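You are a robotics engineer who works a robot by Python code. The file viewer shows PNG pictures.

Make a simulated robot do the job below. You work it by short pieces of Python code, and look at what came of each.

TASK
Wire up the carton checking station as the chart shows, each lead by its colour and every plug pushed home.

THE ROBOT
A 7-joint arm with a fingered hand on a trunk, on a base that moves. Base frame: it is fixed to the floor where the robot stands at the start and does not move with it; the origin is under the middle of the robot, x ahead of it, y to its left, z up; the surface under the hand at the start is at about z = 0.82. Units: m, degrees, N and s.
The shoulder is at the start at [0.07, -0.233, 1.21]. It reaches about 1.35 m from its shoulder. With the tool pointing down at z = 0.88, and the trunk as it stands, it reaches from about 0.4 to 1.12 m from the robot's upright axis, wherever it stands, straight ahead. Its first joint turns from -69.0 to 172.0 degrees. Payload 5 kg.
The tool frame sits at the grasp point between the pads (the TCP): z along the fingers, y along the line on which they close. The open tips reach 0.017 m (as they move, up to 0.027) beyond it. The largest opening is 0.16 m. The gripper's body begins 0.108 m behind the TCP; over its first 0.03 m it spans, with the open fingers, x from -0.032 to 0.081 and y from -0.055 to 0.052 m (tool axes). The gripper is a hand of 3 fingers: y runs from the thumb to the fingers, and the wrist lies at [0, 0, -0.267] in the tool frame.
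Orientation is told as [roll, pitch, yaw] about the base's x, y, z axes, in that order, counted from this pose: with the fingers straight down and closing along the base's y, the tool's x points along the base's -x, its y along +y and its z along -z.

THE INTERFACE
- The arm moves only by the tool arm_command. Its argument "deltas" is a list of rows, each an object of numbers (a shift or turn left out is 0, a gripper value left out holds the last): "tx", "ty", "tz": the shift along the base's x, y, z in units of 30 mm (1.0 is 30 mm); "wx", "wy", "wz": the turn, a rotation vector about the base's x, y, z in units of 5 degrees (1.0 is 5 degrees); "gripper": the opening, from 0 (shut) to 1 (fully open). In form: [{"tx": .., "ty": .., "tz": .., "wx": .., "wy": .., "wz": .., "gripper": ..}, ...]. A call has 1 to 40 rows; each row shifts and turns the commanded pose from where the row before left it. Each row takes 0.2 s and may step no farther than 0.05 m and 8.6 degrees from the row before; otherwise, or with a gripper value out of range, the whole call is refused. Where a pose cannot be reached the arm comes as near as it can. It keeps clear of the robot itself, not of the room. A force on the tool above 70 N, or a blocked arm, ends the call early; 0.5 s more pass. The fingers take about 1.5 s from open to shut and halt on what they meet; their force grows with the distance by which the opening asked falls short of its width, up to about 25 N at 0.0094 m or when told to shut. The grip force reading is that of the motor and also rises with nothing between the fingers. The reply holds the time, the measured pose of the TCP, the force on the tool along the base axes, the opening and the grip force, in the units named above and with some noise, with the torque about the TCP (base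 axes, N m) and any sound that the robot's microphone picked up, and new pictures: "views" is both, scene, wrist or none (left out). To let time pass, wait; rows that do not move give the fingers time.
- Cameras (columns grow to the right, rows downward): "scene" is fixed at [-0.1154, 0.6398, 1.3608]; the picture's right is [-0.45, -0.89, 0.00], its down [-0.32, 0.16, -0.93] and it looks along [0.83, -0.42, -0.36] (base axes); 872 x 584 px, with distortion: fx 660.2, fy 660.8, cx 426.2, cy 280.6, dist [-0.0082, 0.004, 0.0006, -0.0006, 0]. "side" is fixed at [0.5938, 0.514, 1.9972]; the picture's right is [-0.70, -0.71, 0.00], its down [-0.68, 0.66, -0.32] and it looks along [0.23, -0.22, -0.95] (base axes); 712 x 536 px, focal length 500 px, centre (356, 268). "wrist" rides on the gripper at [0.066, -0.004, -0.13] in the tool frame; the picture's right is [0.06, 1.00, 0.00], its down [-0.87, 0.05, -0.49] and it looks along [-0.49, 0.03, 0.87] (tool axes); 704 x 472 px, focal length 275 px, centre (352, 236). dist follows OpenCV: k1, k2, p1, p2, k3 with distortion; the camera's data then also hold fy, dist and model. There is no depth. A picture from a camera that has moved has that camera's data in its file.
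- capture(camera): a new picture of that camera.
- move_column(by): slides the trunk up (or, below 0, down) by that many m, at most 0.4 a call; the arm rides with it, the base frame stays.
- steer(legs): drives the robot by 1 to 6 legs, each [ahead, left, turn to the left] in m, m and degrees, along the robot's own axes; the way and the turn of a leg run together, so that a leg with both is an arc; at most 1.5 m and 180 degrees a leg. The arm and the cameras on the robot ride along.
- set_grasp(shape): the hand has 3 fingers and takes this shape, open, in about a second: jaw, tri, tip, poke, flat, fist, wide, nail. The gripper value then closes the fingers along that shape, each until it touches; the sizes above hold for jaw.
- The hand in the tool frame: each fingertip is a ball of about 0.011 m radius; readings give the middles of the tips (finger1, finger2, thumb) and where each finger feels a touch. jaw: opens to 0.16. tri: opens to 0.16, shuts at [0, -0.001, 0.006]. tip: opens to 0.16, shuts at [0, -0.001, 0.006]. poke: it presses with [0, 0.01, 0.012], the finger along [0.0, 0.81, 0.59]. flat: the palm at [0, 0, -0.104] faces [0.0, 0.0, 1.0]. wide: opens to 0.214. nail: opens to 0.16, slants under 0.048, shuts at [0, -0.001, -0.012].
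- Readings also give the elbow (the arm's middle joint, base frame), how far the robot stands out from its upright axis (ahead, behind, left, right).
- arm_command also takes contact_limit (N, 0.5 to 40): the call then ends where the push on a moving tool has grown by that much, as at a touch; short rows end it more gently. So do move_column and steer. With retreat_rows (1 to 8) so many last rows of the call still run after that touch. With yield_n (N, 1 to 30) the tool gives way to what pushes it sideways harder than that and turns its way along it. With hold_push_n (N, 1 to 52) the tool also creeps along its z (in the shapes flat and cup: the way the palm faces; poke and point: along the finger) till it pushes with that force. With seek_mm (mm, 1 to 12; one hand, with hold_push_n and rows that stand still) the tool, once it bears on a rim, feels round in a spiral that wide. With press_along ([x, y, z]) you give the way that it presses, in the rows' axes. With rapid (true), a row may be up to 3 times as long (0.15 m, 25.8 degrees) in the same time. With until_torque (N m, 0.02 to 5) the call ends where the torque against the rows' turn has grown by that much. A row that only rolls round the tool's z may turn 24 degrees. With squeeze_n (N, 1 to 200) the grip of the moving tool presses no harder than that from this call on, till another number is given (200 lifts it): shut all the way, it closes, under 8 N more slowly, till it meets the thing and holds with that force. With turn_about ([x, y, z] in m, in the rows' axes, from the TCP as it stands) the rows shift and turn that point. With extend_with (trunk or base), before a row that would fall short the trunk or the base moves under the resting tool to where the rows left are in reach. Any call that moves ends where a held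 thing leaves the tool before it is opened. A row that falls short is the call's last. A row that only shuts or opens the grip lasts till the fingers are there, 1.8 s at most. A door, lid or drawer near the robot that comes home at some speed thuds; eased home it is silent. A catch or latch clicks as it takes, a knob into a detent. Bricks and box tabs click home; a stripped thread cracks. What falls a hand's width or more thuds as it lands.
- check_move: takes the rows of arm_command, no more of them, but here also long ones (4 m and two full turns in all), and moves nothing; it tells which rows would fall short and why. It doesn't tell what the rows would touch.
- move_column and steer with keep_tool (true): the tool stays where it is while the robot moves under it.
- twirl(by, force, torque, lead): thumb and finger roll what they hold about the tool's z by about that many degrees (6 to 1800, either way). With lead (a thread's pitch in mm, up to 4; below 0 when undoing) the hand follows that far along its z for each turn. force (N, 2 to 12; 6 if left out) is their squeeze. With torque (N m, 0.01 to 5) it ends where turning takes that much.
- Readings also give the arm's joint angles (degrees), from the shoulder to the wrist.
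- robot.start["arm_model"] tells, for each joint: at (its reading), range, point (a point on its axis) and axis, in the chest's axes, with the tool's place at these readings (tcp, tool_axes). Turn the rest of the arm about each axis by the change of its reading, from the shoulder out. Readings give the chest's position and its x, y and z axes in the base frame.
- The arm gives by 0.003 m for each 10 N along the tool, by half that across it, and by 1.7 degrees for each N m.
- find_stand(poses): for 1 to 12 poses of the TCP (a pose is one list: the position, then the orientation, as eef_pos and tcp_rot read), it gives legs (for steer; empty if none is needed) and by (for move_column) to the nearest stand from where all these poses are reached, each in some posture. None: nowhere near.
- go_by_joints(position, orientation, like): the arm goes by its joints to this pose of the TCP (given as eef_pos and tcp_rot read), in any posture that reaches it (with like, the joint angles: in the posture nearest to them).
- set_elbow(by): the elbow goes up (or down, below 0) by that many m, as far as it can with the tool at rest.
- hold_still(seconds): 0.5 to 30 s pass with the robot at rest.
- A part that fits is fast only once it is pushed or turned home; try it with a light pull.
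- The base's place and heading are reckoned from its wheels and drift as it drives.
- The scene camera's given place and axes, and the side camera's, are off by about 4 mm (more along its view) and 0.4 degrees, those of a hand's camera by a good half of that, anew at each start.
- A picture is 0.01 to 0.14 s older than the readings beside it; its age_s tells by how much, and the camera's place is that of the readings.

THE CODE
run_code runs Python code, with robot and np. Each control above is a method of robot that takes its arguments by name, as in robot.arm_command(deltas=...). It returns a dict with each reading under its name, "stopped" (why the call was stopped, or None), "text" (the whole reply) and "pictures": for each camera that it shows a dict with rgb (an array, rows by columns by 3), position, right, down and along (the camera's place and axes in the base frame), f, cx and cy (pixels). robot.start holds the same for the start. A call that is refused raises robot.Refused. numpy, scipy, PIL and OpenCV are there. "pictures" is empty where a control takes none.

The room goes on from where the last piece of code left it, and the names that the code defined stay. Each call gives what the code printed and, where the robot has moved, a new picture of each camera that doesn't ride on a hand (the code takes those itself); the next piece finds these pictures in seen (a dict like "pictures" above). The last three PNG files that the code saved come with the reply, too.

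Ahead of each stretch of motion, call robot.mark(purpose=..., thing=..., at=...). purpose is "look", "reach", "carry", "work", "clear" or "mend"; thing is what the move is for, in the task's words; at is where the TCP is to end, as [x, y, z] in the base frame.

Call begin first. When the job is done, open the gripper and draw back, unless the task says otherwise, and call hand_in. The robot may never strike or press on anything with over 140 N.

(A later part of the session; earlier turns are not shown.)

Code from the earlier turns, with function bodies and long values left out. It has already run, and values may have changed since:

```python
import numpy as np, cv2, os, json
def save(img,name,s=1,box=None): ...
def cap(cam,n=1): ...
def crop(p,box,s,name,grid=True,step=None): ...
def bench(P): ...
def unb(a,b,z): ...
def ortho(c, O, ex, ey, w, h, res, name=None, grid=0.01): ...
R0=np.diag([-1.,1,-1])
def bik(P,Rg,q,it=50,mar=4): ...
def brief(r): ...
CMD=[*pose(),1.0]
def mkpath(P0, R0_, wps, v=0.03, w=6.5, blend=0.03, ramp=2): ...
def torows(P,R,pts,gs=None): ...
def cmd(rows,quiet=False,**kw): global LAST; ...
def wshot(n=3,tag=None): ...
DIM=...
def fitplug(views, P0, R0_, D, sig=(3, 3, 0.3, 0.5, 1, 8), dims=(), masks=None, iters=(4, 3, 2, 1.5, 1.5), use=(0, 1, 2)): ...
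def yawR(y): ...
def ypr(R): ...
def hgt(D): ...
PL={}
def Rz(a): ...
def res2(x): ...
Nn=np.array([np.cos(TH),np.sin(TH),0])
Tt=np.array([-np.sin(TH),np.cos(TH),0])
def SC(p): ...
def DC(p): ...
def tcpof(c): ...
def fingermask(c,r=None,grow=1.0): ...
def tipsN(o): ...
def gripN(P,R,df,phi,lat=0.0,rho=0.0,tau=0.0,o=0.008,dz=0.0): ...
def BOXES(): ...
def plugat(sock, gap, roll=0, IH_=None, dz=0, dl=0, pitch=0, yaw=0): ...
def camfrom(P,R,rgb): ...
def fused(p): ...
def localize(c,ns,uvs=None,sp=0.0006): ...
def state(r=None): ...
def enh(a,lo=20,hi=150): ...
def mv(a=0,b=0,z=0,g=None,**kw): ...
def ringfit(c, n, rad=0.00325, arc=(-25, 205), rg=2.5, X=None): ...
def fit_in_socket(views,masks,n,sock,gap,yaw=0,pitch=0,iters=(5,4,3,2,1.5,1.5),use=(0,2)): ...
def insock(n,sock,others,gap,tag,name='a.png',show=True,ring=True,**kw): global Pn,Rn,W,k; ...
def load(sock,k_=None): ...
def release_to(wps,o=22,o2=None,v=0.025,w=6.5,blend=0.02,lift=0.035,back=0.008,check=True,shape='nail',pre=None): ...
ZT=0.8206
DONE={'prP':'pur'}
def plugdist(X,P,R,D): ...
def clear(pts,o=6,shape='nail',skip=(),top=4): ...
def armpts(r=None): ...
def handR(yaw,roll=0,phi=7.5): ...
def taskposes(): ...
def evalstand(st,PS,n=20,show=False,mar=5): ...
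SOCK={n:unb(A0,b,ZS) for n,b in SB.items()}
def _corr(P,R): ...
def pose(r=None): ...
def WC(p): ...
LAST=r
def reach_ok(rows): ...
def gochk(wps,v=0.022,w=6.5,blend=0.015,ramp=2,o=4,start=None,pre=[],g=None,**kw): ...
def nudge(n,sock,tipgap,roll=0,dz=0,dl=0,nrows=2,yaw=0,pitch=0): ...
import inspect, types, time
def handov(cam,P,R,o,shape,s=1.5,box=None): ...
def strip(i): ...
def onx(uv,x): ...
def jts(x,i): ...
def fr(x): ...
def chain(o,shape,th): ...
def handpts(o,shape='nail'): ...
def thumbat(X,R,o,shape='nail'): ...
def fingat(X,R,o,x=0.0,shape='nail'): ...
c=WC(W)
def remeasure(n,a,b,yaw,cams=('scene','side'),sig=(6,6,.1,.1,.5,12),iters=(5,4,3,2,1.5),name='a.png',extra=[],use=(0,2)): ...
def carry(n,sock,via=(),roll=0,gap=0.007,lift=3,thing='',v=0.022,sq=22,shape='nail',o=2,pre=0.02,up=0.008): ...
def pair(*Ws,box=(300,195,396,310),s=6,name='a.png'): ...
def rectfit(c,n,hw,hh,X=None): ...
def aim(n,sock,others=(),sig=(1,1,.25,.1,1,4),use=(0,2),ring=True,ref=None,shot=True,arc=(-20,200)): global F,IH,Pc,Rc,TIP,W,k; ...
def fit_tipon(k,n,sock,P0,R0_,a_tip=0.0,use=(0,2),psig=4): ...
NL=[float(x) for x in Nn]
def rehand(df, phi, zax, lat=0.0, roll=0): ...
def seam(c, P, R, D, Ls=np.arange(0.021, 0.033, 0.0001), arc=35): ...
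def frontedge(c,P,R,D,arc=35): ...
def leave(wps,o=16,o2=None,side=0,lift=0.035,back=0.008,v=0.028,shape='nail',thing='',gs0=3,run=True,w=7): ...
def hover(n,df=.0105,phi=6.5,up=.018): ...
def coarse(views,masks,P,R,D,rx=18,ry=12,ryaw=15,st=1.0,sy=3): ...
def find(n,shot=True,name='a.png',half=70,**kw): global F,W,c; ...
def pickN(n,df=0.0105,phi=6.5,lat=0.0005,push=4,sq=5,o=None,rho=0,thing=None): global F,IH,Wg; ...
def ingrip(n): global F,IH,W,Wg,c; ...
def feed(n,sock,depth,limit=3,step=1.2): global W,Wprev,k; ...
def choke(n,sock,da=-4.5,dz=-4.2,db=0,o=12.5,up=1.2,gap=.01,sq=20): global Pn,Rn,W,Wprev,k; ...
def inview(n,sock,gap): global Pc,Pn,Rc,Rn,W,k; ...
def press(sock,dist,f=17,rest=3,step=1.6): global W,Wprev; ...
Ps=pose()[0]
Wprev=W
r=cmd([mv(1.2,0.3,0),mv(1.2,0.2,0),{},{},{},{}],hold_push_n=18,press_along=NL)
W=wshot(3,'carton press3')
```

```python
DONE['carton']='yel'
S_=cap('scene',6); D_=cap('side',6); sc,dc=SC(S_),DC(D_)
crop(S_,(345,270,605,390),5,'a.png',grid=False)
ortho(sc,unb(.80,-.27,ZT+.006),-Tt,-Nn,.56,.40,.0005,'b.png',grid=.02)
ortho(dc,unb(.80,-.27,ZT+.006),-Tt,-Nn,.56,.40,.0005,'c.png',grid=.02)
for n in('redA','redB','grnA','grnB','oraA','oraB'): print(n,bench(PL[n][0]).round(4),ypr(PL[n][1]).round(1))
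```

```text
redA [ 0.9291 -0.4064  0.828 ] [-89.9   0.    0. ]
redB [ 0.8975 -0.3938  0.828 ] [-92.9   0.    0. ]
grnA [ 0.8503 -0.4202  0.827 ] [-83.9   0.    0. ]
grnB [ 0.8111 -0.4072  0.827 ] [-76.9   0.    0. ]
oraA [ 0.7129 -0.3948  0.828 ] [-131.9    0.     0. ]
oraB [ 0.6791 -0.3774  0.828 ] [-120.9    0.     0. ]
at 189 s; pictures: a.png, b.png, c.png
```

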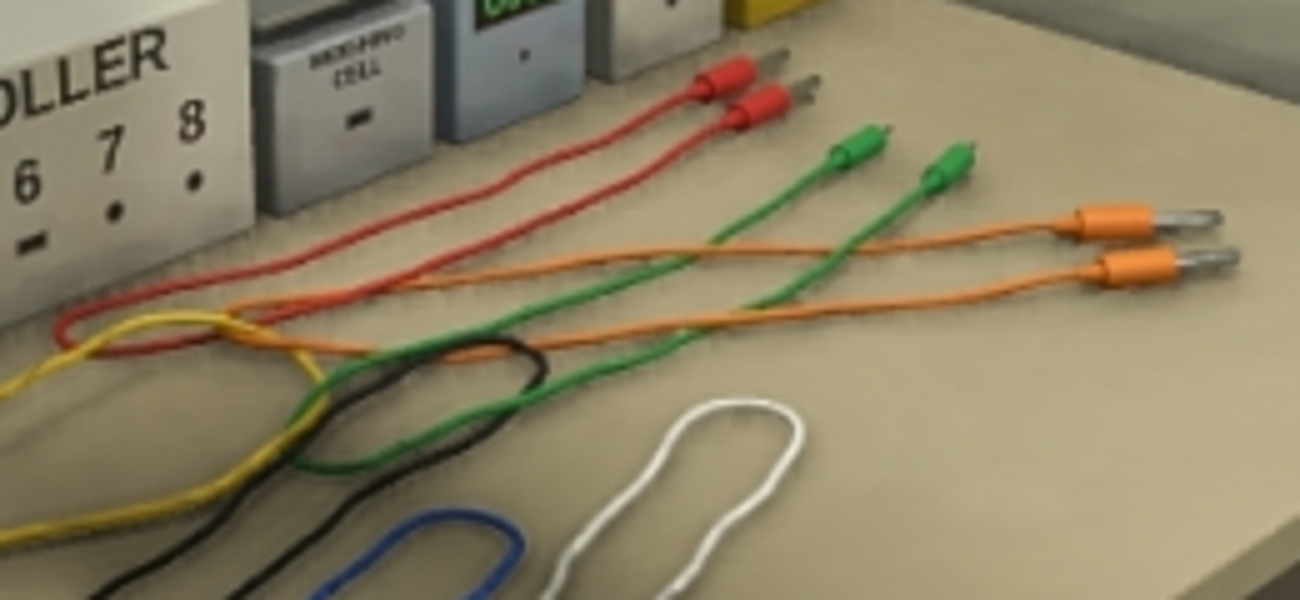

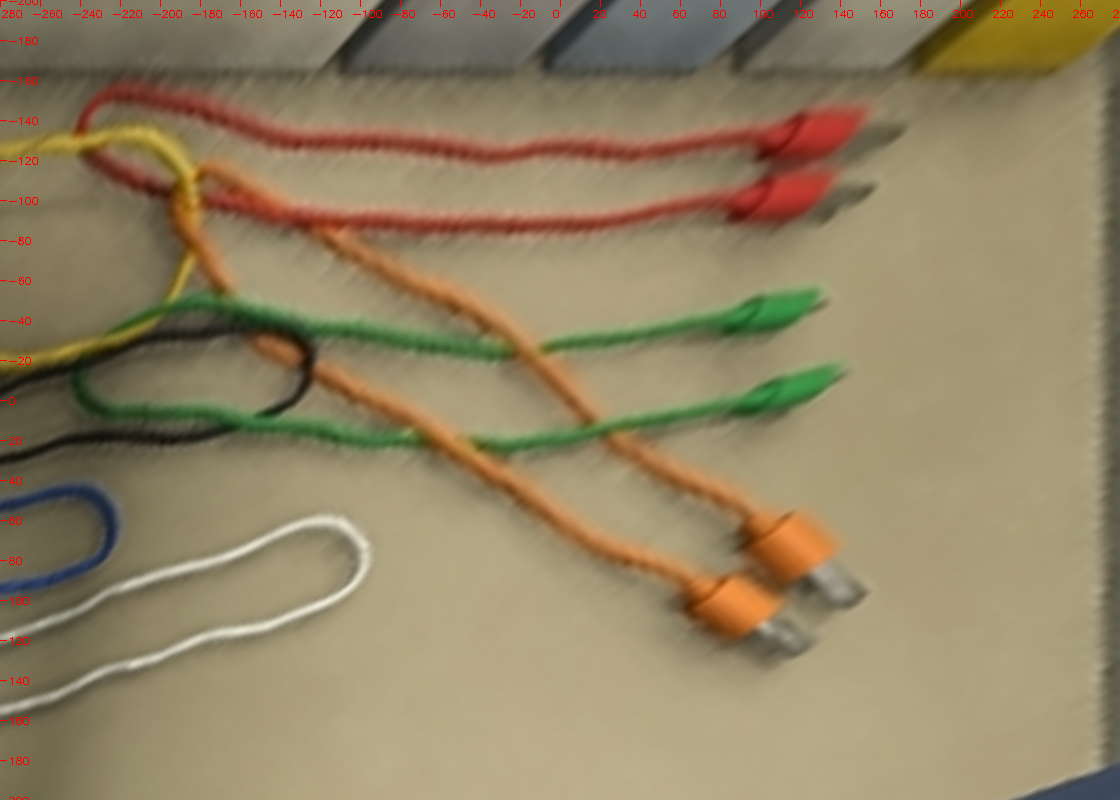

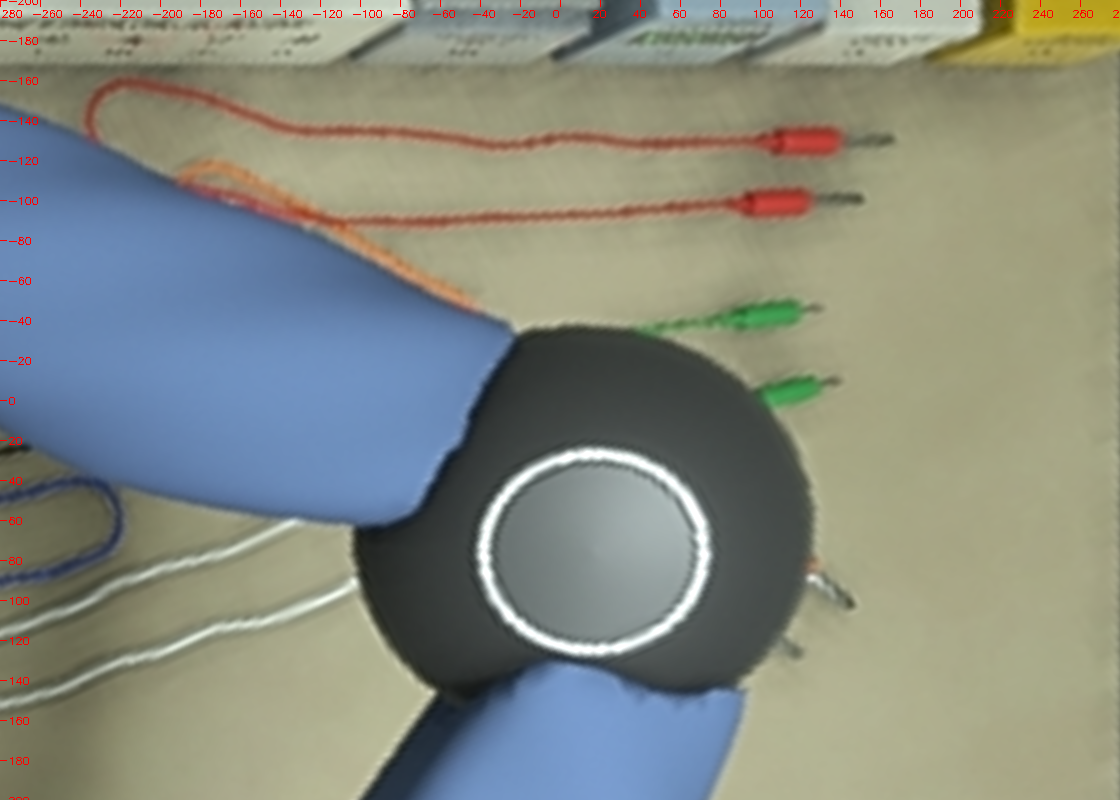

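```python
for n,(a,b,y) in dict(redA=(.930,-.410,-90),redB=(.899,-.395,-92),grnA=(.843,-.390,-85),grnB=(.808,-.400,-78),oraA=(.718,-.395,-132),oraB=(.688,-.372,-125)).items():
    PL[n]=(unb(a,b,ZT+hgt(DIM[n[:3]])/2),yawR(y))
PS={}
for n in('redB','grnA','grnB','oraA','oraB'): PS[n]=(PL[n][0]-PL[n][1][:,0]*.024+[0,0,.0],PL[n][1]@Rz(6)@R0)
PS['redA']=(unb(.88,-.385,.838),handR(-90))
for n in('c5','c7','c8','count','lamp','stop'): PS[n]=(SOCK[n]-Nn*.024,handR(0))
t0=time.time()
res_=[]
for a in(-.02,.04,.10):
    for b in(.22,.31,.38):
        for h in(-18,-8):
            o_=evalstand((a,b,h,1.30),PS,n=8); res_.append((min(o_.values()),sum(o_.values()),a,b,h)); 
print(time.time()-t0)
for x in sorted(res_,reverse=True)[:8]: print(x)
print(LAST['joint angles'],armpts())
print(robot.start['arm_model'])
```

```text
1.4053330421447754
(1, 81, 0.1, 0.31, -8)
(0, 78, 0.1, 0.31, -18)
(0, 73, 0.04, 0.31, -8)
(0, 70, 0.04, 0.22, -8)
(0, 69, 0.1, 0.38, -18)
(0, 68, 0.04, 0.31, -18)
(0, 67, 0.1, 0.38, -8)
(0, 65, 0.04, 0.22, -18)
[104.5, 23.8, -114.7, 87.5, -72.0, 14.0, 67.0] {3: [0.722, -0.033, 1.324], 4: [0.915, 0.328, 1.206], 5: [0.936, 0.32, 1.114]}
{'at': [126.13, -5.25, -92.26, 90.38, -83.69, 35.73, 96.93], 'range': [[-66.0, 170.0], [-23.0, 147.0], [-147.0, 147.0], [2.0, 144.0], [-84.0, 84.0], [-115.0, 115.0], [-172.0, 172.0]], 'point': [[0.0649, -0.1447, 0.0009], [0.0649, -0.2326, 0.0009], [0.2, -0.2172, 0.1004], [0.5134, -0.1436, 0.3293], [0.52, 0.2819, 0.3132], [0.5752, 0.2885, 0.2371], [0.5756, 0.2885, 0.1821]], 'axis': [[0.0, -1.0, 0.0005], [0.593, -0.0004, -0.8052], [0.8019, 0.0917, 0.5904], [-0.5954, 0.0396, 0.8025], [0.8015, 0.0983, 0.5898], [-0.1206, 0.9927, -0.0015], [0.0073, -0.0006, -1.0]], 'slides': [False, False, False, False, False, False, False], 'tcp': [0.5772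, 0.2883, -0.0296], 'tool_axes': [[-1.0, -0.0001, -0.0073], [-0.0001, 1.0, -0.0006], [0.0073, -0.0006, -1.0]]}
at 189 s; pictures: none, as the robot has not moved
```

```python
res_=[]
for z in(1.21,1.30,1.40):
  for a in(.06,.12,.18):
    for b in(.2,.26,.32):
        for h in(-22,-12,-4,4):
            o_=evalstand((a,b,h,z),PS,n=14); res_.append((min(o_.values()),sum(o_.values()),a,b,h,z,min(o_,key=o_.get)))
for x in sorted(res_,reverse=True)[:14]: print(x)
x=sorted(res_,reverse=True)[0]; evalstand(x[2:6],PS,n=40,show=True)
```

```text
(9, 150, 0.18, 0.32, -22, 1.4, 'grnA')
(9, 137, 0.12, 0.32, 4, 1.4, 'redB')
(8, 146, 0.06, 0.32, 4, 1.3, 'grnB')
(8, 141, 0.12, 0.32, -4, 1.4, 'oraB')
(8, 141, 0.06, 0.32, 4, 1.21, 'grnB')
(7, 148, 0.12, 0.32, -12, 1.3, 'redA')
(7, 142, 0.06, 0.32, 4, 1.4, 'oraA')
(6, 138, 0.12, 0.32, -12, 1.4, 'oraB')
(6, 135, 0.12, 0.32, -12, 1.21, 'oraB')
(5, 143, 0.18, 0.32, -22, 1.3, 'oraB')
(5, 139, 0.12, 0.32, 4, 1.3, 'oraB')
(4, 149, 0.18, 0.32, -22, 1.21, 'oraA')
(4, 134, 0.12, 0.32, -4, 1.3, 'oraB')
(3, 139, 0.18, 0.32, -12, 1.4, 'oraB')
redB 33 ([74, 34, -86, 57, -79, -8, 86], 'eb -0.36 ez 1.27 wb -0.384') ([97, 26, -142, 66, -46, 24, 111], 'eb -0.32 ez 1.44 wb -0.336')
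grnA 33 ([74, 41, -89, 70, -77, -8, 85], 'eb -0.40 ez 1.28 wb -0.379') ([100, 32, -142, 77, -45, 18, 105], 'eb -0.36 ez 1.45 wb -0.340')
grnB 34 ([72, 45, -85, 75, -79, -10, 78], 'eb -0.42 ez 1.27 wb -0.393') ([101, 36, -142, 81, -46, 15, 97], 'eb -0.38 ez 1.46 wb -0.354')
oraA 23 ([69, 52, -83, 85, -79, -12, 135], 'eb -0.44 ez 1.27 wb -0.396') ([103, 43, -142, 90, -47, 9, 151], 'eb -0.42 ez 1.47 wb -0.363')
oraB 29 ([70, 55, -87, 92, -78, -12, 133], 'eb -0.45 ez 1.28 wb -0.371') ([103, 45, -141, 96, -48, 5, 145], 'eb -0.43 ez 1.47 wb -0.344')
redA 34 ([75, 37, -87, 60, -79, -7, 83], 'eb -0.37 ez 1.28 wb -0.397') ([98, 29, -141, 69, -47, 23, 106], 'eb -0.34 ez 1.45 wb -0.352')
c5 40 ([79, 17, -96, 76, -79, -8, 29], 'eb -0.24 ez 1.30 wb -0.012') ([103, 5, -142, 83, -40, 19, 51], 'eb -0.15 ez 1.50 wb 0.013')
c7 39 ([79, 22, -94, 74, -79, -7, 22], 'eb -0.28 ez 1.30 wb -0.093') ([102, 10, -142, 81, -42, 19, 44], 'eb -0.20 ez 1.49 wb -0.063')
c8 40 ([79, 24, -95, 72, -79, -7, 19], 'eb -0.29 ez 1.30 wb -0.132') ([102, 13, -142, 79, -43, 20, 40], 'eb -0.22 ez 1.49 wb -0.101')
count 40 ([80, 29, -96, 58, -76, -1, 0], 'eb -0.33 ez 1.31 wb -0.310') ([98, 21, -142, 66, -46, 26, 22], 'eb -0.28 ez 1.45 wb -0.272')
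lamp 39 ([79, 28, -92, 43, -78, -1, -15], 'eb -0.32 ez 1.30 wb -0.405') ([95, 22, -142, 55, -48, 31, 12], 'eb -0.30 ez 1.42 wb -0.357')
stop 40 ([80, 16, -113, 12, -75, 22, -29], 'eb -0.24 ez 1.30 wb -0.459') ([90, 21, -142, 37, -52, 39, 0], 'eb -0.29 ez 1.37 wb -0.434')
at 189 s; pictures: none, as the robot has not moved
```

```python
cp=np.array(LAST['chest position']); print(bench(cp))
b0=bench(cp)
for st in((b0[0],b0[1],8.4,1.208),(b0[0],b0[1],8.4,1.33),(b0[0]+.02,b0[1],-4,1.3),(b0[0]+.06,b0[1]+.01,-12,1.3)):
    print(np.round(st,3)); evalstand(st,PS,n=60,show=True,mar=3)
```

```text
[0.08552106 0.30579707 1.2074    ]
[0.086 0.306 8.4   1.208]
redB 34 ([104, 70, -114, 73, -81, 8, 97], 'eb -0.39 ez 1.25 wb -0.359') ([121, 65, -144, 76, -69, 18, 103], 'eb -0.38 ez 1.32 wb -0.343')
grnA 43 ([110, 76, -119, 84, -81, 6, 94], 'eb -0.42 ez 1.25 wb -0.357') ([127, 72, -144, 85, -73, 12, 97], 'eb -0.41 ez 1.30 wb -0.347')
grnB 43 ([118, 80, -127, 88, -81, 5, 88], 'eb -0.44 ez 1.25 wb -0.368') ([131, 78, -144, 89, -76, 8, 89], 'eb -0.43 ez 1.28 wb -0.363')
oraA none
oraB none
redA 42 ([109, 72, -119, 75, -81, 8, 93], 'eb -0.40 ez 1.26 wb -0.372') ([124, 68, -144, 78, -71, 17, 98], 'eb -0.39 ez 1.31 wb -0.359')
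c5 60 ([101, 51, -108, 90, -81, 7, 39], 'eb -0.27 ez 1.27 wb 0.005') ([121, 41, -144, 94, -57, 21, 48], 'eb -0.21 ez 1.41 wb 0.017')
c7 59 ([102, 56, -110, 88, -81, 8, 32], 'eb -0.30 ez 1.27 wb -0.073') ([121, 47, -144, 91, -60, 20, 40], 'eb -0.26 ez 1.39 wb -0.060')
c8 59 ([103, 58, -111, 86, -81, 8, 28], 'eb -0.32 ez 1.27 wb -0.112') ([122, 50, -144, 89, -62, 20, 36], 'eb -0.28 ez 1.38 wb -0.099')
count 58 ([106, 64, -116, 72, -81, 10, 8], 'eb -0.36 ez 1.27 wb -0.292') ([121, 58, -144, 75, -67, 22, 15], 'eb -0.34 ez 1.34 wb -0.275')
lamp 59 ([106, 64, -118, 61, -81, 13, -3], 'eb -0.36 ez 1.27 wb -0.382') ([118, 60, -144, 64, -69, 25, 3], 'eb -0.34 ez 1.32 wb -0.364')
stop 59 ([103, 61, -121, 45, -81, 18, -16], 'eb -0.34 ez 1.26 wb -0.464') ([113, 59, -144, 50, -70, 31, -8], 'eb -0.33 ez 1.30 wb -0.444')
[0.086 0.306 8.4   1.33 ]
redB 35 ([70, 69, -78, 67, -81, -4, 92], 'eb -0.39 ez 1.26 wb -0.377') ([109, 63, -144, 73, -57, 18, 106], 'eb -0.36 ez 1.39 wb -0.343')
grnA 48 ([62, 75, -71, 78, -81, -5, 89], 'eb -0.42 ez 1.26 wb -0.374') ([114, 70, -144, 83, -60, 12, 99], 'eb -0.40 ez 1.39 wb -0.348')
grnB 41 ([57, 79, -67, 83, -80, -5, 83], 'eb -0.43 ez 1.27 wb -0.384') ([116, 75, -144, 87, -62, 8, 91], 'eb -0.42 ez 1.38 wb -0.364')
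oraA 31 ([56, 86, -72, 94, -75, -3, 141], 'eb -0.46 ez 1.30 wb -0.382') ([122, 84, -144, 95, -68, 1, 143], 'eb -0.45 ez 1.35 wb -0.375')
oraB none
redA 41 ([70, 72, -79, 70, -81, -3, 89], 'eb -0.40 ez 1.27 wb -0.390') ([111, 66, -143, 75, -59, 16, 100], 'eb -0.38 ez 1.39 wb -0.360')
c5 57 ([83, 51, -93, 86, -81, -4, 35], 'eb -0.27 ez 1.28 wb -0.007') ([111, 41, -144, 91, -50, 16, 49], 'eb -0.20 ez 1.46 wb 0.012')
c7 59 ([82, 56, -92, 83, -81, -4, 28], 'eb -0.30 ez 1.28 wb -0.087') ([111, 46, -144, 88, -52, 16, 41], 'eb -0.25 ez 1.45 wb -0.066')
c8 58 ([81, 58, -91, 81, -81, -3, 24], 'eb -0.32 ez 1.28 wb -0.127') ([111, 49, -144, 86, -53, 16, 37], 'eb -0.27 ez 1.44 wb -0.104')
count 55 ([79, 64, -88, 67, -81, -1, 4], 'eb -0.36 ez 1.28 wb -0.310') ([110, 57, -144, 73, -57, 20, 18], 'eb -0.32 ez 1.41 wb -0.278')
lamp 57 ([79, 64, -88, 55, -81, 0, -8], 'eb -0.36 ez 1.28 wb -0.402') ([107, 59, -144, 63, -58, 25, 8], 'eb -0.33 ez 1.39 wb -0.364')
stop 58 ([79, 61, -89, 37, -81, 4, -23], 'eb -0.34 ez 1.28 wb -0.487') ([102, 58, -144, 49, -58, 33, -2], 'eb -0.33 ez 1.37 wb -0.442')
[ 0.106  0.306 -4.     1.3  ]
redB 38 ([83, 54, -92, 65, -81, 0, 93], 'eb -0.39 ez 1.26 wb -0.372') ([108, 47, -144, 72, -54, 23, 109], 'eb -0.35 ez 1.40 wb -0.337')
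grnA 45 ([82, 61, -92, 77, -81, -2, 91], 'eb -0.42 ez 1.26 wb -0.369') ([111, 53, -144, 82, -55, 17, 104], 'eb -0.39 ez 1.40 wb -0.340')
grnB 46 ([80, 65, -90, 82, -81, -3, 85], 'eb -0.44 ez 1.26 wb -0.381') ([113, 57, -144, 86, -57, 14, 96], 'eb -0.41 ez 1.40 wb -0.355')
oraA 4 ([107, 68, -129, 94, -67, 5, 146], 'eb -0.46 ez 1.35 wb -0.370') ([117, 65, -144, 95, -60, 9, 149], 'eb -0.45 ez 1.39 wb -0.364')
oraB 3 ([118, 68, -143, 101, -62, 5, 145], 'eb -0.46 ez 1.38 wb -0.345') ([118, 68, -144, 101, -61, 5, 145], 'eb -0.46 ez 1.39 wb -0.344')
redA 46 ([84, 57, -94, 68, -81, 0, 90], 'eb -0.40 ez 1.27 wb -0.384') ([109, 49, -143, 74, -56, 22, 104], 'eb -0.37 ez 1.40 wb -0.352')
c5 59 ([88, 35, -98, 82, -81, 0, 35], 'eb -0.26 ez 1.28 wb -0.003') ([112, 24, -144, 88, -46, 22, 51], 'eb -0.17 ez 1.47 wb 0.015')
c7 58 ([88, 40, -97, 80, -81, 0, 28], 'eb -0.30 ez 1.28 wb -0.083') ([111, 29, -144, 85, -48, 22, 44], 'eb -0.22 ez 1.46 wb -0.061')
c8 60 ([87, 42, -97, 78, -81, 0, 24], 'eb -0.31 ez 1.28 wb -0.122') ([111, 32, -144, 84, -49, 22, 40], 'eb -0.24 ez 1.45 wb -0.099')
count 60 ([87, 48, -97, 64, -81, 2, 5], 'eb -0.35 ez 1.28 wb -0.304') ([108, 41, -144, 71, -54, 26, 21], 'eb -0.31 ez 1.41 wb -0.272')
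lamp 56 ([87, 48, -98, 52, -81, 5, -7], 'eb -0.35 ez 1.28 wb -0.395') ([105, 42, -144, 61, -56, 30, 11], 'eb -0.32 ez 1.39 wb -0.358')
stop 59 ([87, 44, -101, 32, -81, 10, -22], 'eb -0.32 ez 1.27 wb -0.477') ([100, 42, -144, 46, -58, 37, 0], 'eb -0.32 ez 1.35 wb -0.436')
[  0.146   0.316 -12.      1.3  ]
redB 46 ([84, 47, -94, 66, -81, -1, 93], 'eb -0.39 ez 1.26 wb -0.372') ([107, 39, -144, 73, -51, 24, 111], 'eb -0.34 ez 1.41 wb -0.336')
grnA 45 ([83, 54, -93, 77, -81, -2, 91], 'eb -0.42 ez 1.26 wb -0.370') ([110, 44, -144, 83, -52, 19, 105], 'eb -0.38 ez 1.42 wb -0.339')
grnB 50 ([82, 58, -92, 82, -81, -3, 85], 'eb -0.44 ez 1.26 wb -0.381') ([112, 49, -144, 87, -53, 16, 97], 'eb -0.40 ez 1.42 wb -0.353')
oraA 22 ([96, 63, -113, 94, -72, 2, 144], 'eb -0.46 ez 1.32 wb -0.375') ([115, 56, -144, 96, -56, 10, 150], 'eb -0.43 ez 1.41 wb -0.362')
oraB 9 ([107, 63, -129, 101, -66, 3, 143], 'eb -0.46 ez 1.36 wb -0.347') ([116, 59, -144, 102, -57, 7, 146], 'eb -0.44 ez 1.41 wb -0.342')
redA 53 ([85, 50, -95, 69, -81, 0, 90], 'eb -0.40 ez 1.27 wb -0.385') ([109, 41, -144, 75, -52, 23, 106], 'eb -0.36 ez 1.41 wb -0.351')
c5 60 ([88, 28, -98, 83, -81, -1, 35], 'eb -0.26 ez 1.28 wb -0.003') ([112, 16, -144, 89, -43, 22, 53], 'eb -0.16 ez 1.48 wb 0.015')
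c7 58 ([88, 33, -98, 81, -81, 0, 28], 'eb -0.30 ez 1.28 wb -0.083') ([111, 21, -144, 87, -45, 22, 45], 'eb -0.21 ez 1.47 wb -0.061')
c8 59 ([88, 35, -98, 79, -81, 0, 24], 'eb -0.31 ez 1.28 wb -0.123') ([111, 24, -144, 85, -46, 23, 41], 'eb -0.23 ez 1.46 wb -0.099')
count 59 ([87, 41, -97, 65, -81, 2, 5], 'eb -0.35 ez 1.28 wb -0.304') ([108, 33, -144, 72, -51, 27, 22], 'eb -0.30 ez 1.42 wb -0.271')
lamp 60 ([87, 41, -98, 53, -81, 4, -8], 'eb -0.35 ez 1.28 wb -0.396') ([105, 35, -144, 62, -53, 31, 12], 'eb -0.32 ez 1.40 wb -0.357')
stop 58 ([87, 37, -101, 33, -81, 9, -22], 'eb -0.33 ez 1.27 wb -0.478') ([100, 34, -144, 47, -56, 38, 1], 'eb -0.32 ez 1.36 wb -0.436')
at 189 s; pictures: none, as the robot has not moved
```

```python
r=leave([(unb(.90,.29,.89),handR(0))],o=16,thing='orange plugs')
robot.mark(purpose='reach',thing='orange plugs',at=unb(.70,-.36,.86).tolist())
LAST=robot.move_column(by=0.12); brief(LAST); print(LAST['joint angles'],LAST['chest position'])
Ro=handR(-125,roll=-2,phi=0)
Xf=fingat(unb(.713,-.362,ZT+.015),Ro,56); print(bench(Xf))
wps=[(unb(.78,-.10,.96),handR(-70)),(unb(.72,-.27,.91),handR(-112))]
P,R=pose(); CMD[0],CMD[1]=P,R; pts=mkpath(P,R,wps,v=.035,w=7.5,blend=.04); full=mkpath(P,R,wps+[(Xf+[0,0,.022],Ro)],v=.035,w=7.5,blend=.04)
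print(len(pts),clear(full,o=56),reach_ok(torows(P,R,full)))
gs=[g/160 for g in np.interp(np.arange(len(pts)),[2,10],[16,56])]
r=cmd(torows(P,R,pts,gs)); print(armpts())
dc=DC(cap('side',2)); e=np.array(LAST['elbow']); print(dc.proj(e))
```

```text
5 rows {'carton': (27.3, 'f2.0.00', 2), '@carton': (28.3, 'f2.0.00', 2), 'pr': (29.8, 'f2.2.00', 2), 'scan': (35.4, 'th.1.00', 2)}
   F bench [-0.2  0.1 -0.1] mean None touch None | []
t 191.8 pos [0.7698, 0.5495, 0.8913] rot [0.1, -0.5, 25.5] F [-1.0, 0.5, 0.0] open 0.0162 grip 0.0 stop None
   err mm [3.8 1.  1.3] deg [ 0.3 -0.4  0.2] q [111.0, 28.2, -117.2, 97.3, -70.7, 15.5, 68.2] elb [ 0.7  -0.08  1.38]
t 193.8 pos [0.7711, 0.5485, 1.0097] rot [0.1, -0.2, 25.4] F [-0.5, -0.3, 0.4] open 0.0162 grip 0.1 stop None
[111.1, 28.2, -117.2, 97.3, -70.8, 15.6, 68.3] [-0.0094, 0.3165, 1.3258]
[ 0.6809153  -0.33953405  0.83146443]
20 {'oraB': (15.9, 'f2.0.00'), 'oraA': (20.7, 'f2.0.17'), 'table': (26.5, 'f1.0.00'), 'grnB': (61.7, 'f1.1.00')} True
t 198.3 pos [0.7686, -0.042, 0.9115] rot [-0.3, -0.1, -86.7] F [0.6, -0.1, -0.3] open 0.0557 grip 0.1 stop None
   err mm [-2.6 -1.8  1.5] deg [-0.1  0.3 -0. ] q [112.2, 85.9, -120.3, 108.8, -82.0, -1.4, 135.4] elb [ 0.34 -0.45  1.34]
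{3: [0.339, -0.461, 1.336], 4: [0.718, -0.277, 1.276], 5: [0.717, -0.275, 1.182]}
[796.95325199 101.21069266]
at 198 s; pictures: scene, side
```

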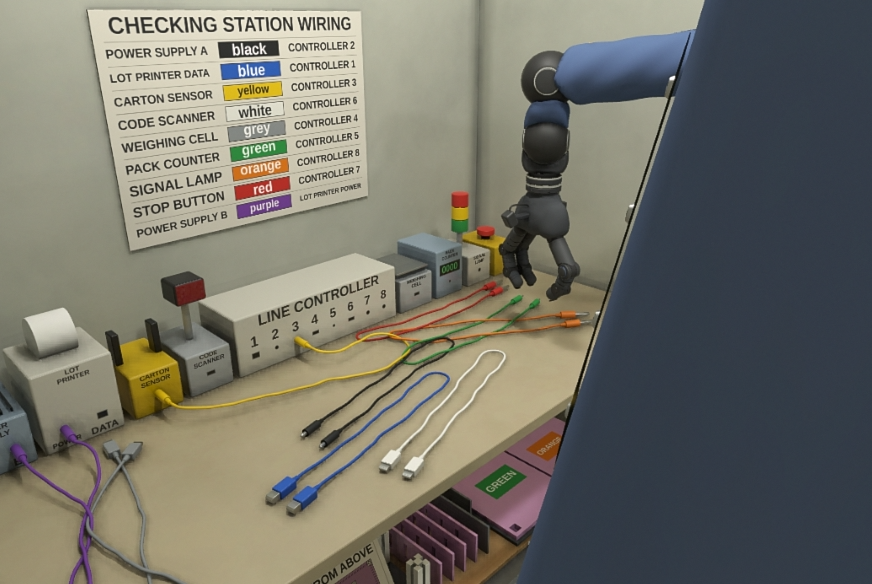

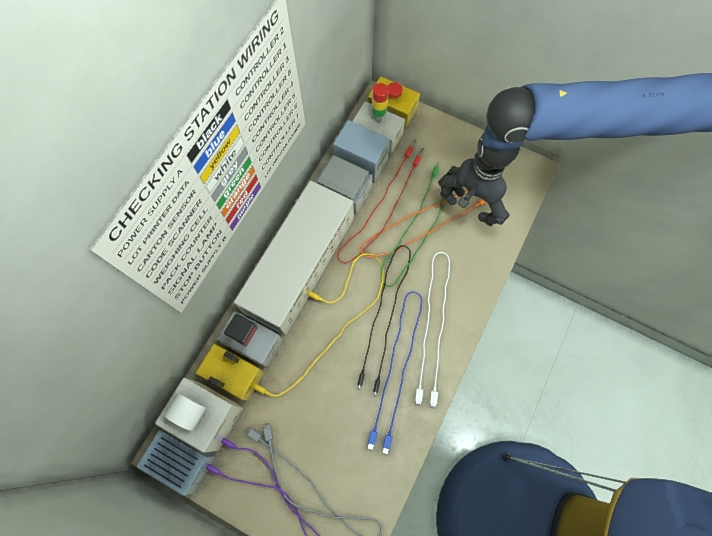

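```python
W=wshot(3,'over orange'); save(W['rgb'],'w.png',1.5)
c_=np.array(LAST['chest position']); cR_=np.array(LAST['chest axes']).T
def elbow_at(P,R):
    q,ok,pts=bik(((P-c_)@cR_)[None],(cR_.T@R)[None],np.array(LAST['joint angles'],float)[None],60,1); X=pts[0]@cR_.T+c_; return ok[0],q[0].round(0),bench(X[3]).round(3),bench(X[4]).round(3)
print(elbow_at(Xf,Ro)); print(elbow_at(unb(.675,-.335,.818),handR(-125)))
for n in('oraA','oraB'): find(n,shot=False,name=n+'.png',half=50,rx=20,ry=15)
```

```text
(np.True_, array([ 107.,   90., -124.,  103.,  -75.,   -2.,  146.]), array([ 0.303, -0.47 ,  1.315]), array([ 0.693, -0.35 ,  1.192]))
(np.True_, array([ 107.,   91., -125.,  105.,  -72.,   -5.,  140.]), array([ 0.295, -0.472,  1.312]), array([ 0.678, -0.343,  1.179]))
oraA [ 0.7122 -0.3921  0.8276] ypr [-129.5   -0.     0. ] med 0.35 [97] tips [[-126.9, -43.2, 90.8], [-99.3, -30.7, 90.4], [-80.1, -108.9, 93.0]]
oraB [ 0.6844 -0.364   0.8276] ypr [-1.216e+02 -1.000e-01  0.000e+00] med 0.28 [100] tips [[-122.2, 13.1, 90.8], [-93.2, 21.7, 90.5], [-84.9, -58.4, 93.0]]
at 198 s; pictures: w.png, oraA.png, oraB.png
```

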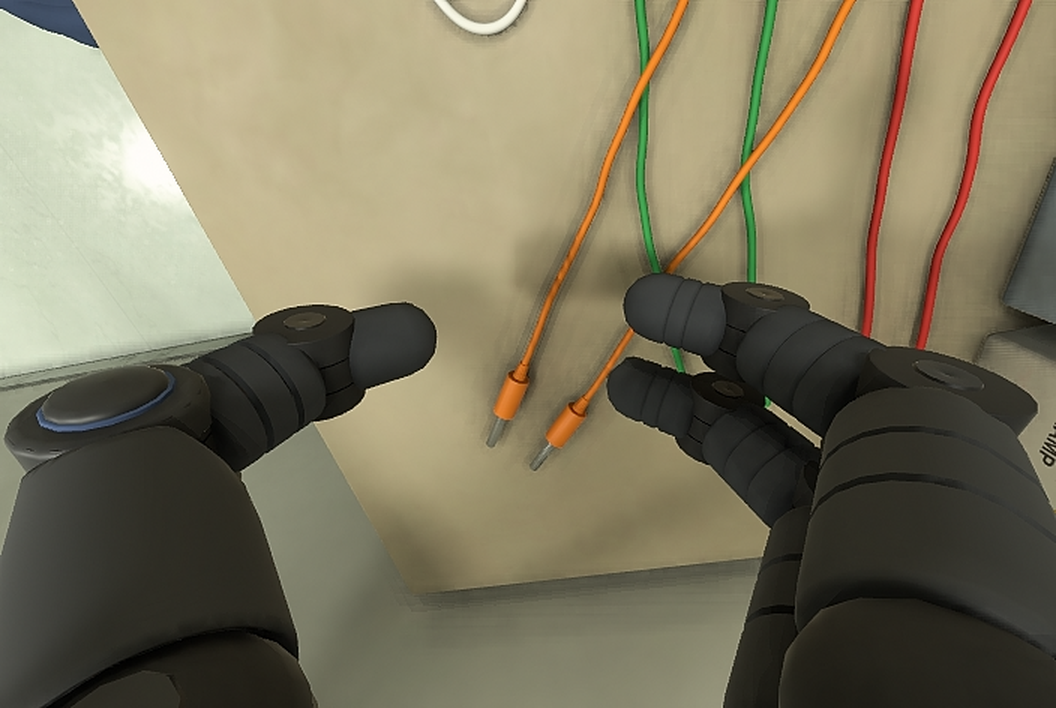

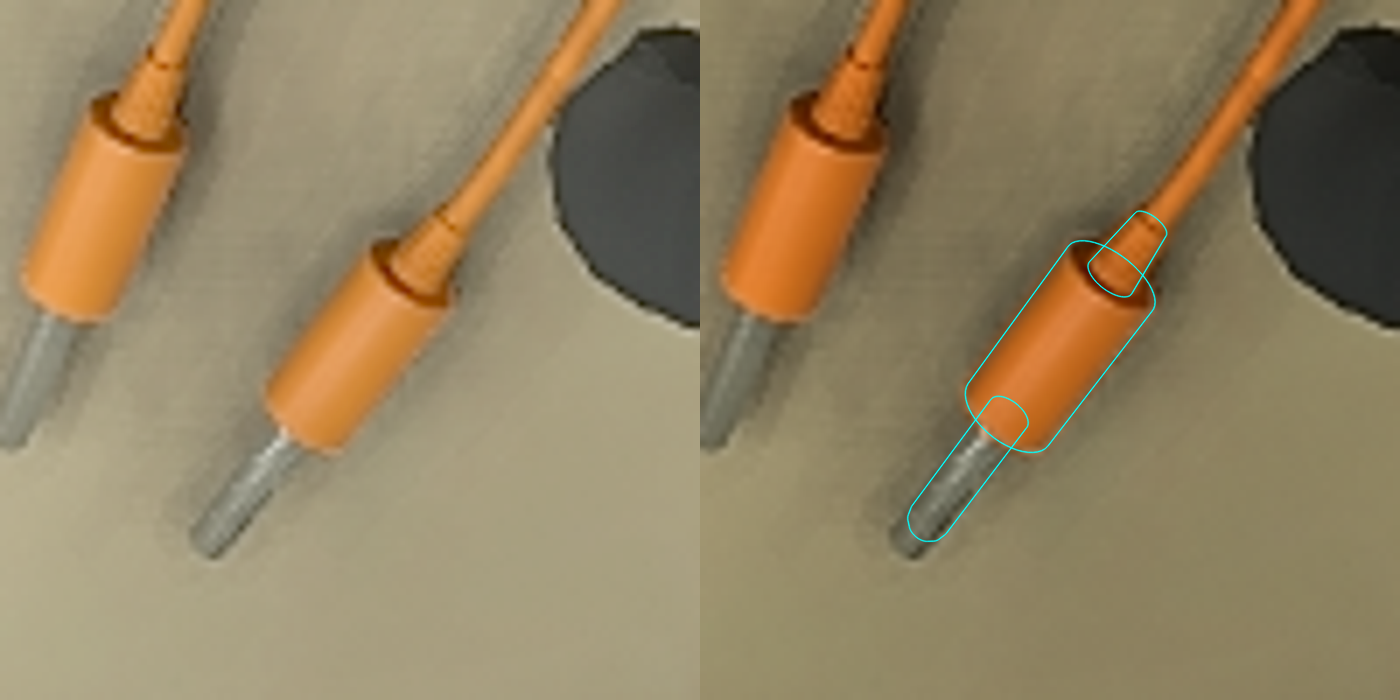

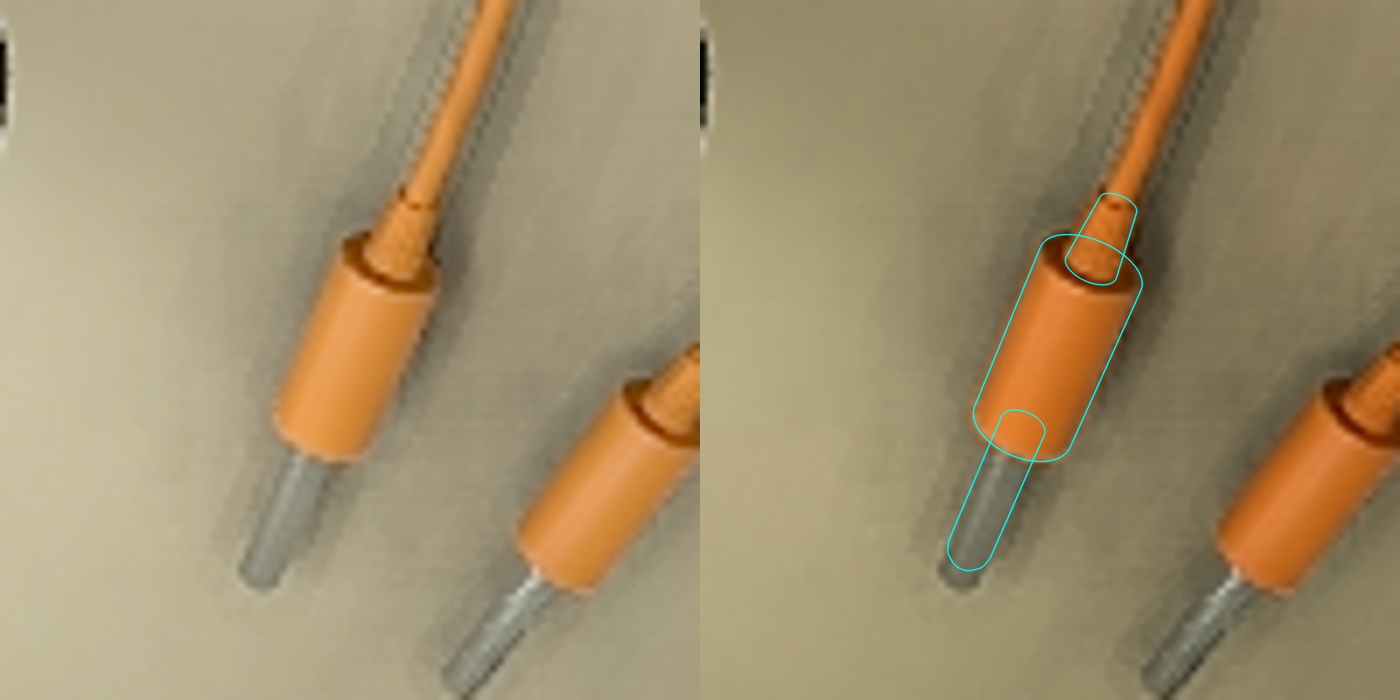

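```python
for kd in('ora','red'): DIM[kd]=dict(k='r',L=.027,w=.0136,pl=.030,pw=.0063,bl=.01,b0=.0078,b1=.0055)
def rakeF(n,lat0,shift,o0=56,o1=22,df=11.,phi=5,hz=14.5,via=(),thing='',approach=True,da=0,v=.03,oin=None,run=True):
    # fingers come down lat0 mm left of the plug and draw it 'shift' mm to its right
    Pp,Rp=PL[n]; D=DIM[n[:3]]; Rh=Rp@Rz(phi)@R0; lat1=D['w']*500+9.8-shift
    def pz(lat,o,dd=0):
        X=Pp+Rp@np.array([-df+dd,lat,0])/1000; X[2]=ZT+hz/1000; return fingat(X,Rh,o,-.015)
    P0=pz(lat0,o0); P,R=tcpof(fused(W)); CMD[0],CMD[1]=P,R
    pts=mkpath(P,R,list(via)+[(P0+[0,0,.024],Rh)],v=v,w=7,blend=.02)[:-1]; pts+=[(P0+[0,0,z],Rh) for z in(.021,.012,.004,0)]; gs=[(oin or o0)/160]*len(pts); n0=len(pts)
    N=int(np.ceil((lat0-lat1)/6.5))
    for f in np.arange(1,N+1)/N:
        o=o0+(o1-o0)*f; pts.append((pz(lat0+(lat1-lat0)*f,o,da*f),Rh)); gs.append(o/160)
    print(n0,N,'down',clear(pts[:n0],o=o0,skip=['table']),'end',clear(pts[-1:],o=o1,skip=['table',n]))
    rows=torows(P,R,pts,gs)
    if not reach_ok(rows): raise RuntimeError('reach')
    if not run: return
    robot.mark(purpose='reach',thing=thing,at=pts[n0-1][0].tolist()); r=cmd(rows[:n0],quiet=True); print('down',bench(np.array(r['wrist_force'],float)).round(1),r['touch'] if 'touch' in r else None)
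    robot.mark(purpose='work',thing='slide '+thing+' clear of its neighbour',at=pts[-1][0].tolist()); r=cmd(rows[n0:]); state()
    PL[n]=(Pp+Rp@np.array([da,-shift,0])/1000,Rp)
rakeF('oraB',19,26,thing='first orange plug')
F=find('oraB',rx=12,ry=8); save(W['rgb'],'w.png',1.5); print(armpts())
```

```text
9 5 down {'oraA': (1.7, 'f2.0.50'), 'oraB': (3.1, 'f2.0.00'), 'grnB': (54.0, 'f1.1.00'), 'grnA': (88.3, 'f1.1.17')} end {'oraA': (12.8, 'f2.1.00'), 'grnB': (70.6, 'f1.1.67'), 'grnA': (101.4, 'f1.2.00'), 'redB': (155.0, 'f1.2.00')}
down [-0.8 -0.7 -0.1] None
t 202.0 pos [0.7395, -0.1072, 0.8222] rot [0.0, 0.3, -99.0] F [0.1, 0.2, 1.0] open 0.0307 grip 0.0 stop None
   err mm [ 0.6  1.5 -1. ] deg [ 0.3 -0.1 -0.2] q [104.6, 91.6, -122.4, 106.8, -72.8, -5.6, 139.7] elb [ 0.29 -0.47  1.31]
   F bench [0.2 0.2 1. ] mean None touch None | []
oraB [ 0.6626 -0.3517  0.8275] ypr [-1.243e+02 -1.000e-01 -0.000e+00] med 0.23 [182] tips [[-43.8, 11.3, 7.2], [-14.2, 17.4, 7.3], [-21.7, -35.5, 8.5]]
{3: [0.286, -0.475, 1.311], 4: [0.67, -0.34, 1.186], 5: [0.667, -0.331, 1.092]}
at 203 s; pictures: scene, side, a.png, w.png
```

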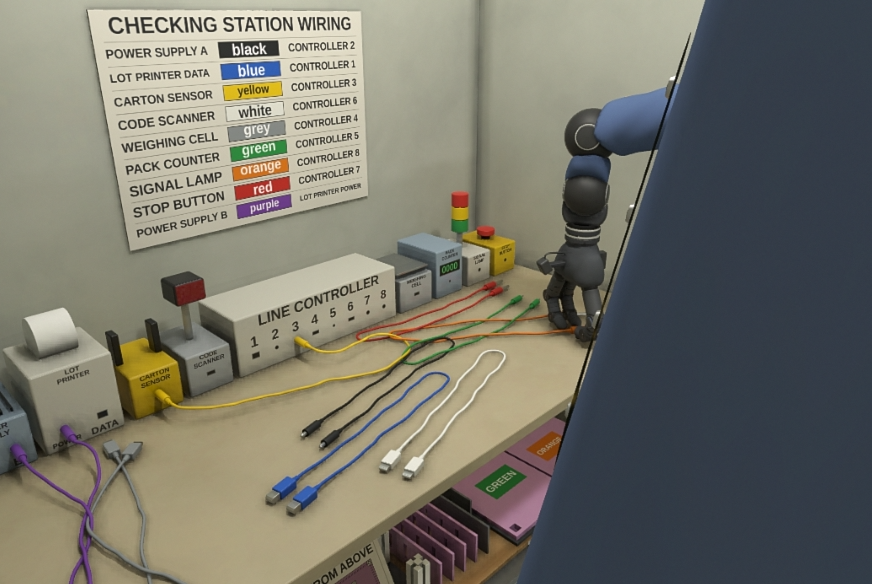

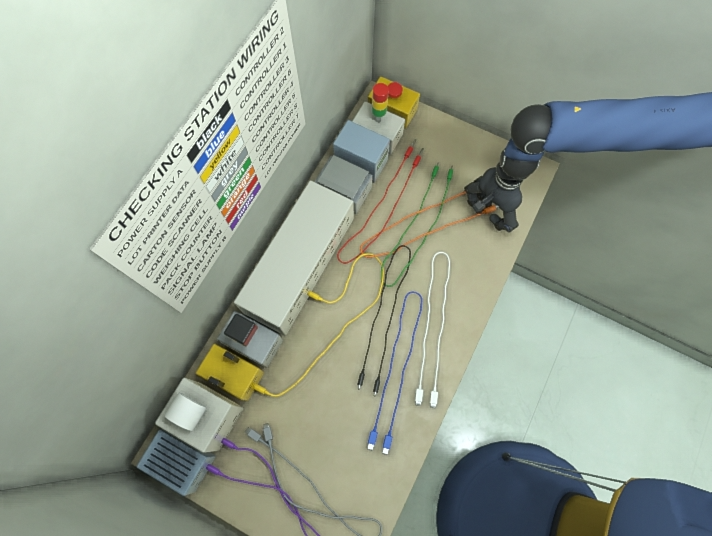

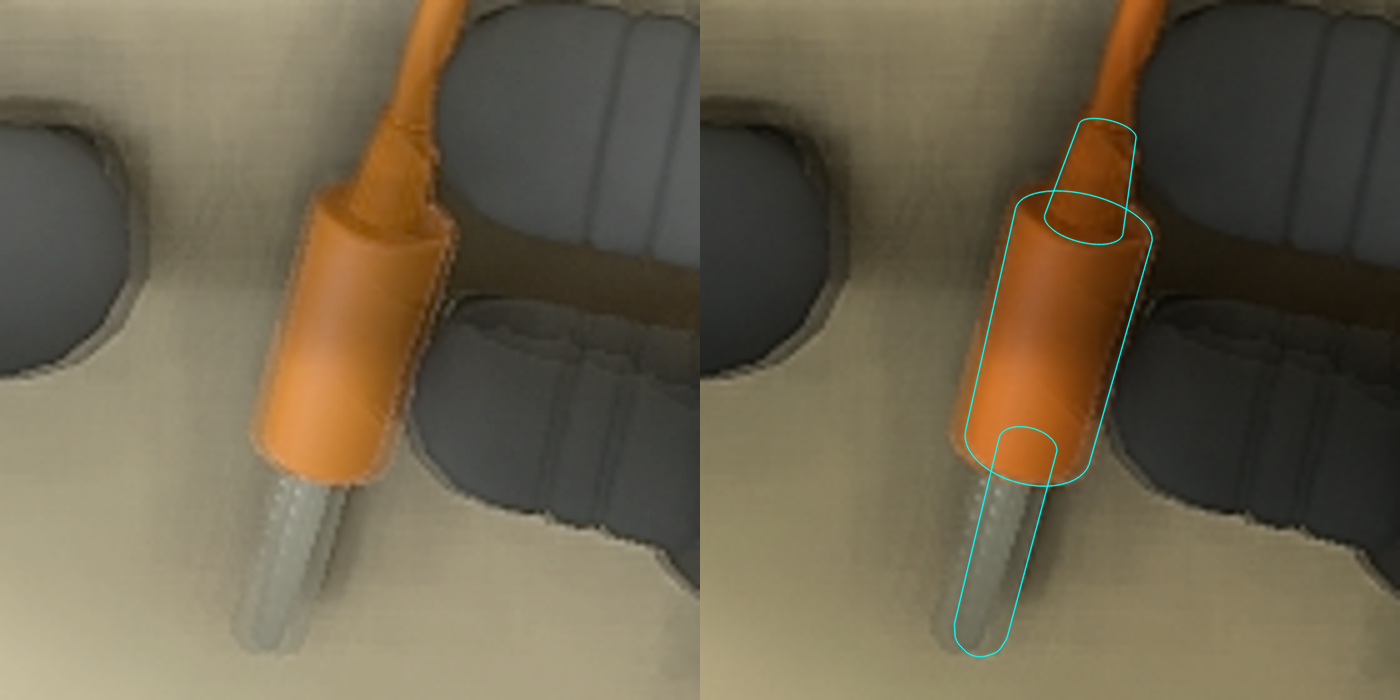

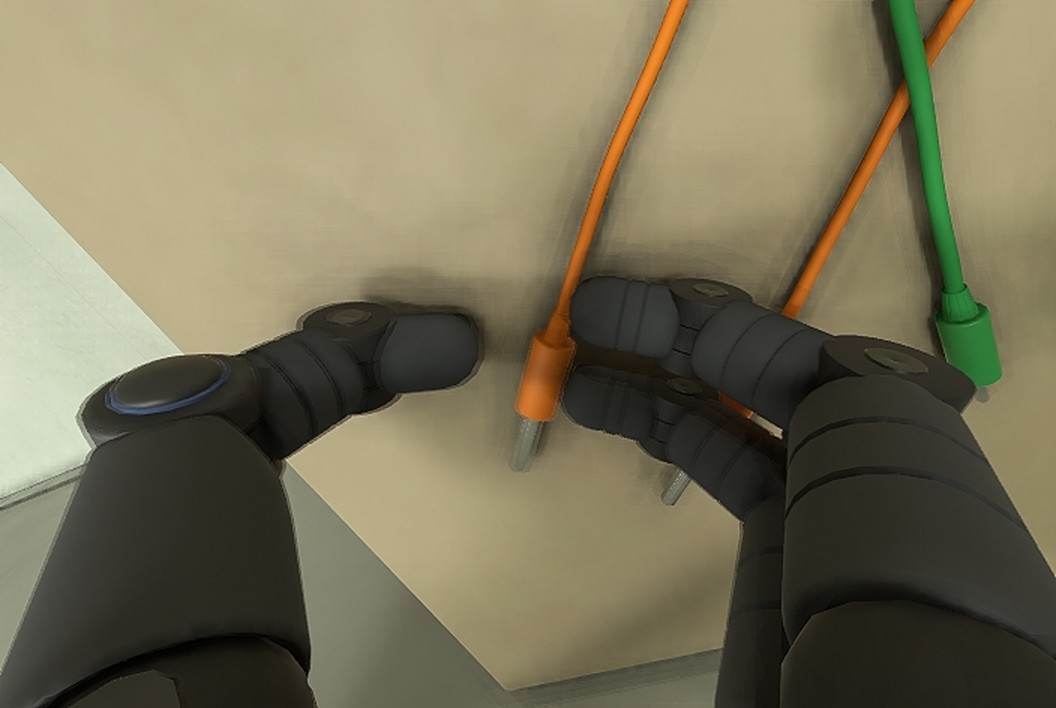

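```python
LAST=dict(LAST); LAST['fingertips']=[[.015,.022,-.0118],[-.015,.022,-.0118],[0,-.023,-.0132]]
F=find('oraB',rx=6,ry=6)
q=fitplug([c],F['P'],F['R'],F['D'],sig=(2,2,.05,.1,.1,3),dims=('w','L','pl','pw','b0','b1'),masks=[fingermask(c)],iters=(2,1.5,1.5)); print({a:round(b*1000,2) for a,b in q['D'].items() if a!='k'},q['med'])
src=inspect.getsource(pickN).replace("rows_to([(Pg+[0,0,0.011],Rg),(Pg+[0,0,0.001],Rg)],P,R,v=0.007","rows_to(([(Pg+[0,0,0.011],Rg)] if P[2]>Pg[2]+.013 else [])+[(Pg+[0,0,0.001],Rg)],P,R,v=0.007"); 
import linecache
def redef(src):
    fn='<redef%d>'%len(linecache.cache); linecache.cache[fn]=(len(src),None,src.splitlines(True),fn); exec(compile(src,fn,'exec'),globals())
redef(src)
pickN('oraB',df=.0122,phi=7.5,thing='first orange plug')
```

```text
oraB [ 0.6601 -0.3497  0.8276] ypr [-128.3   -0.2   -0. ] med 0.24 [185] tips [[-44.2, 10.7, 7.2], [-14.8, 16.7, 7.0], [-20.5, -30.4, 8.5]]
{'L': np.float64(27.6), 'w': np.float64(14.09), 'pl': np.float64(30.52), 'pw': np.float64(4.96), 'bl': 10.0, 'b0': np.float64(8.14), 'b1': np.float64(5.74)} 0.18886446564139175
down [0.7452, -0.1091, 0.8177] [-1.3, -0.6, 5.4] [[0.0165, 0.0179, -0.002], [-0.0146, 0.0201, -0.0017], [0.0, -0.0229, -0.0022]]
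t 205.6 pos [0.7452, -0.1092, 0.8178] rot [0.1, -0.1, -103.0] F [1.6, -0.1, 4.3] open 0.0084 grip 5.0 stop None
   err mm [-0.6  1.  -1.4] deg [ 0.  -0.1  0. ] q [104.0, 90.8, -122.3, 105.7, -72.4, -5.6, 143.3] elb [ 0.3  -0.47  1.32]
   F bench [ 1.5 -0.6  4.3] mean [0.62, -0.48, 3.89] touch [[0.0152, 0.0102, -0.0036], [-0.0151, 0.0117, -0.0044], [-0.0011, -0.0111, -0.008]] | []
oraB ypr [-126.6   -0.    -0. ] med 0.21 [141] tips [[-41.3, 11.0, 3.4], [-11.3, 16.0, 3.1], [-22.0, -18.0, 3.7]]
in hand [-24.4  -2.9  -9.2] [-5.8  0.1 -0.1]
at 206 s; pictures: scene, side, a.png, b.png
```

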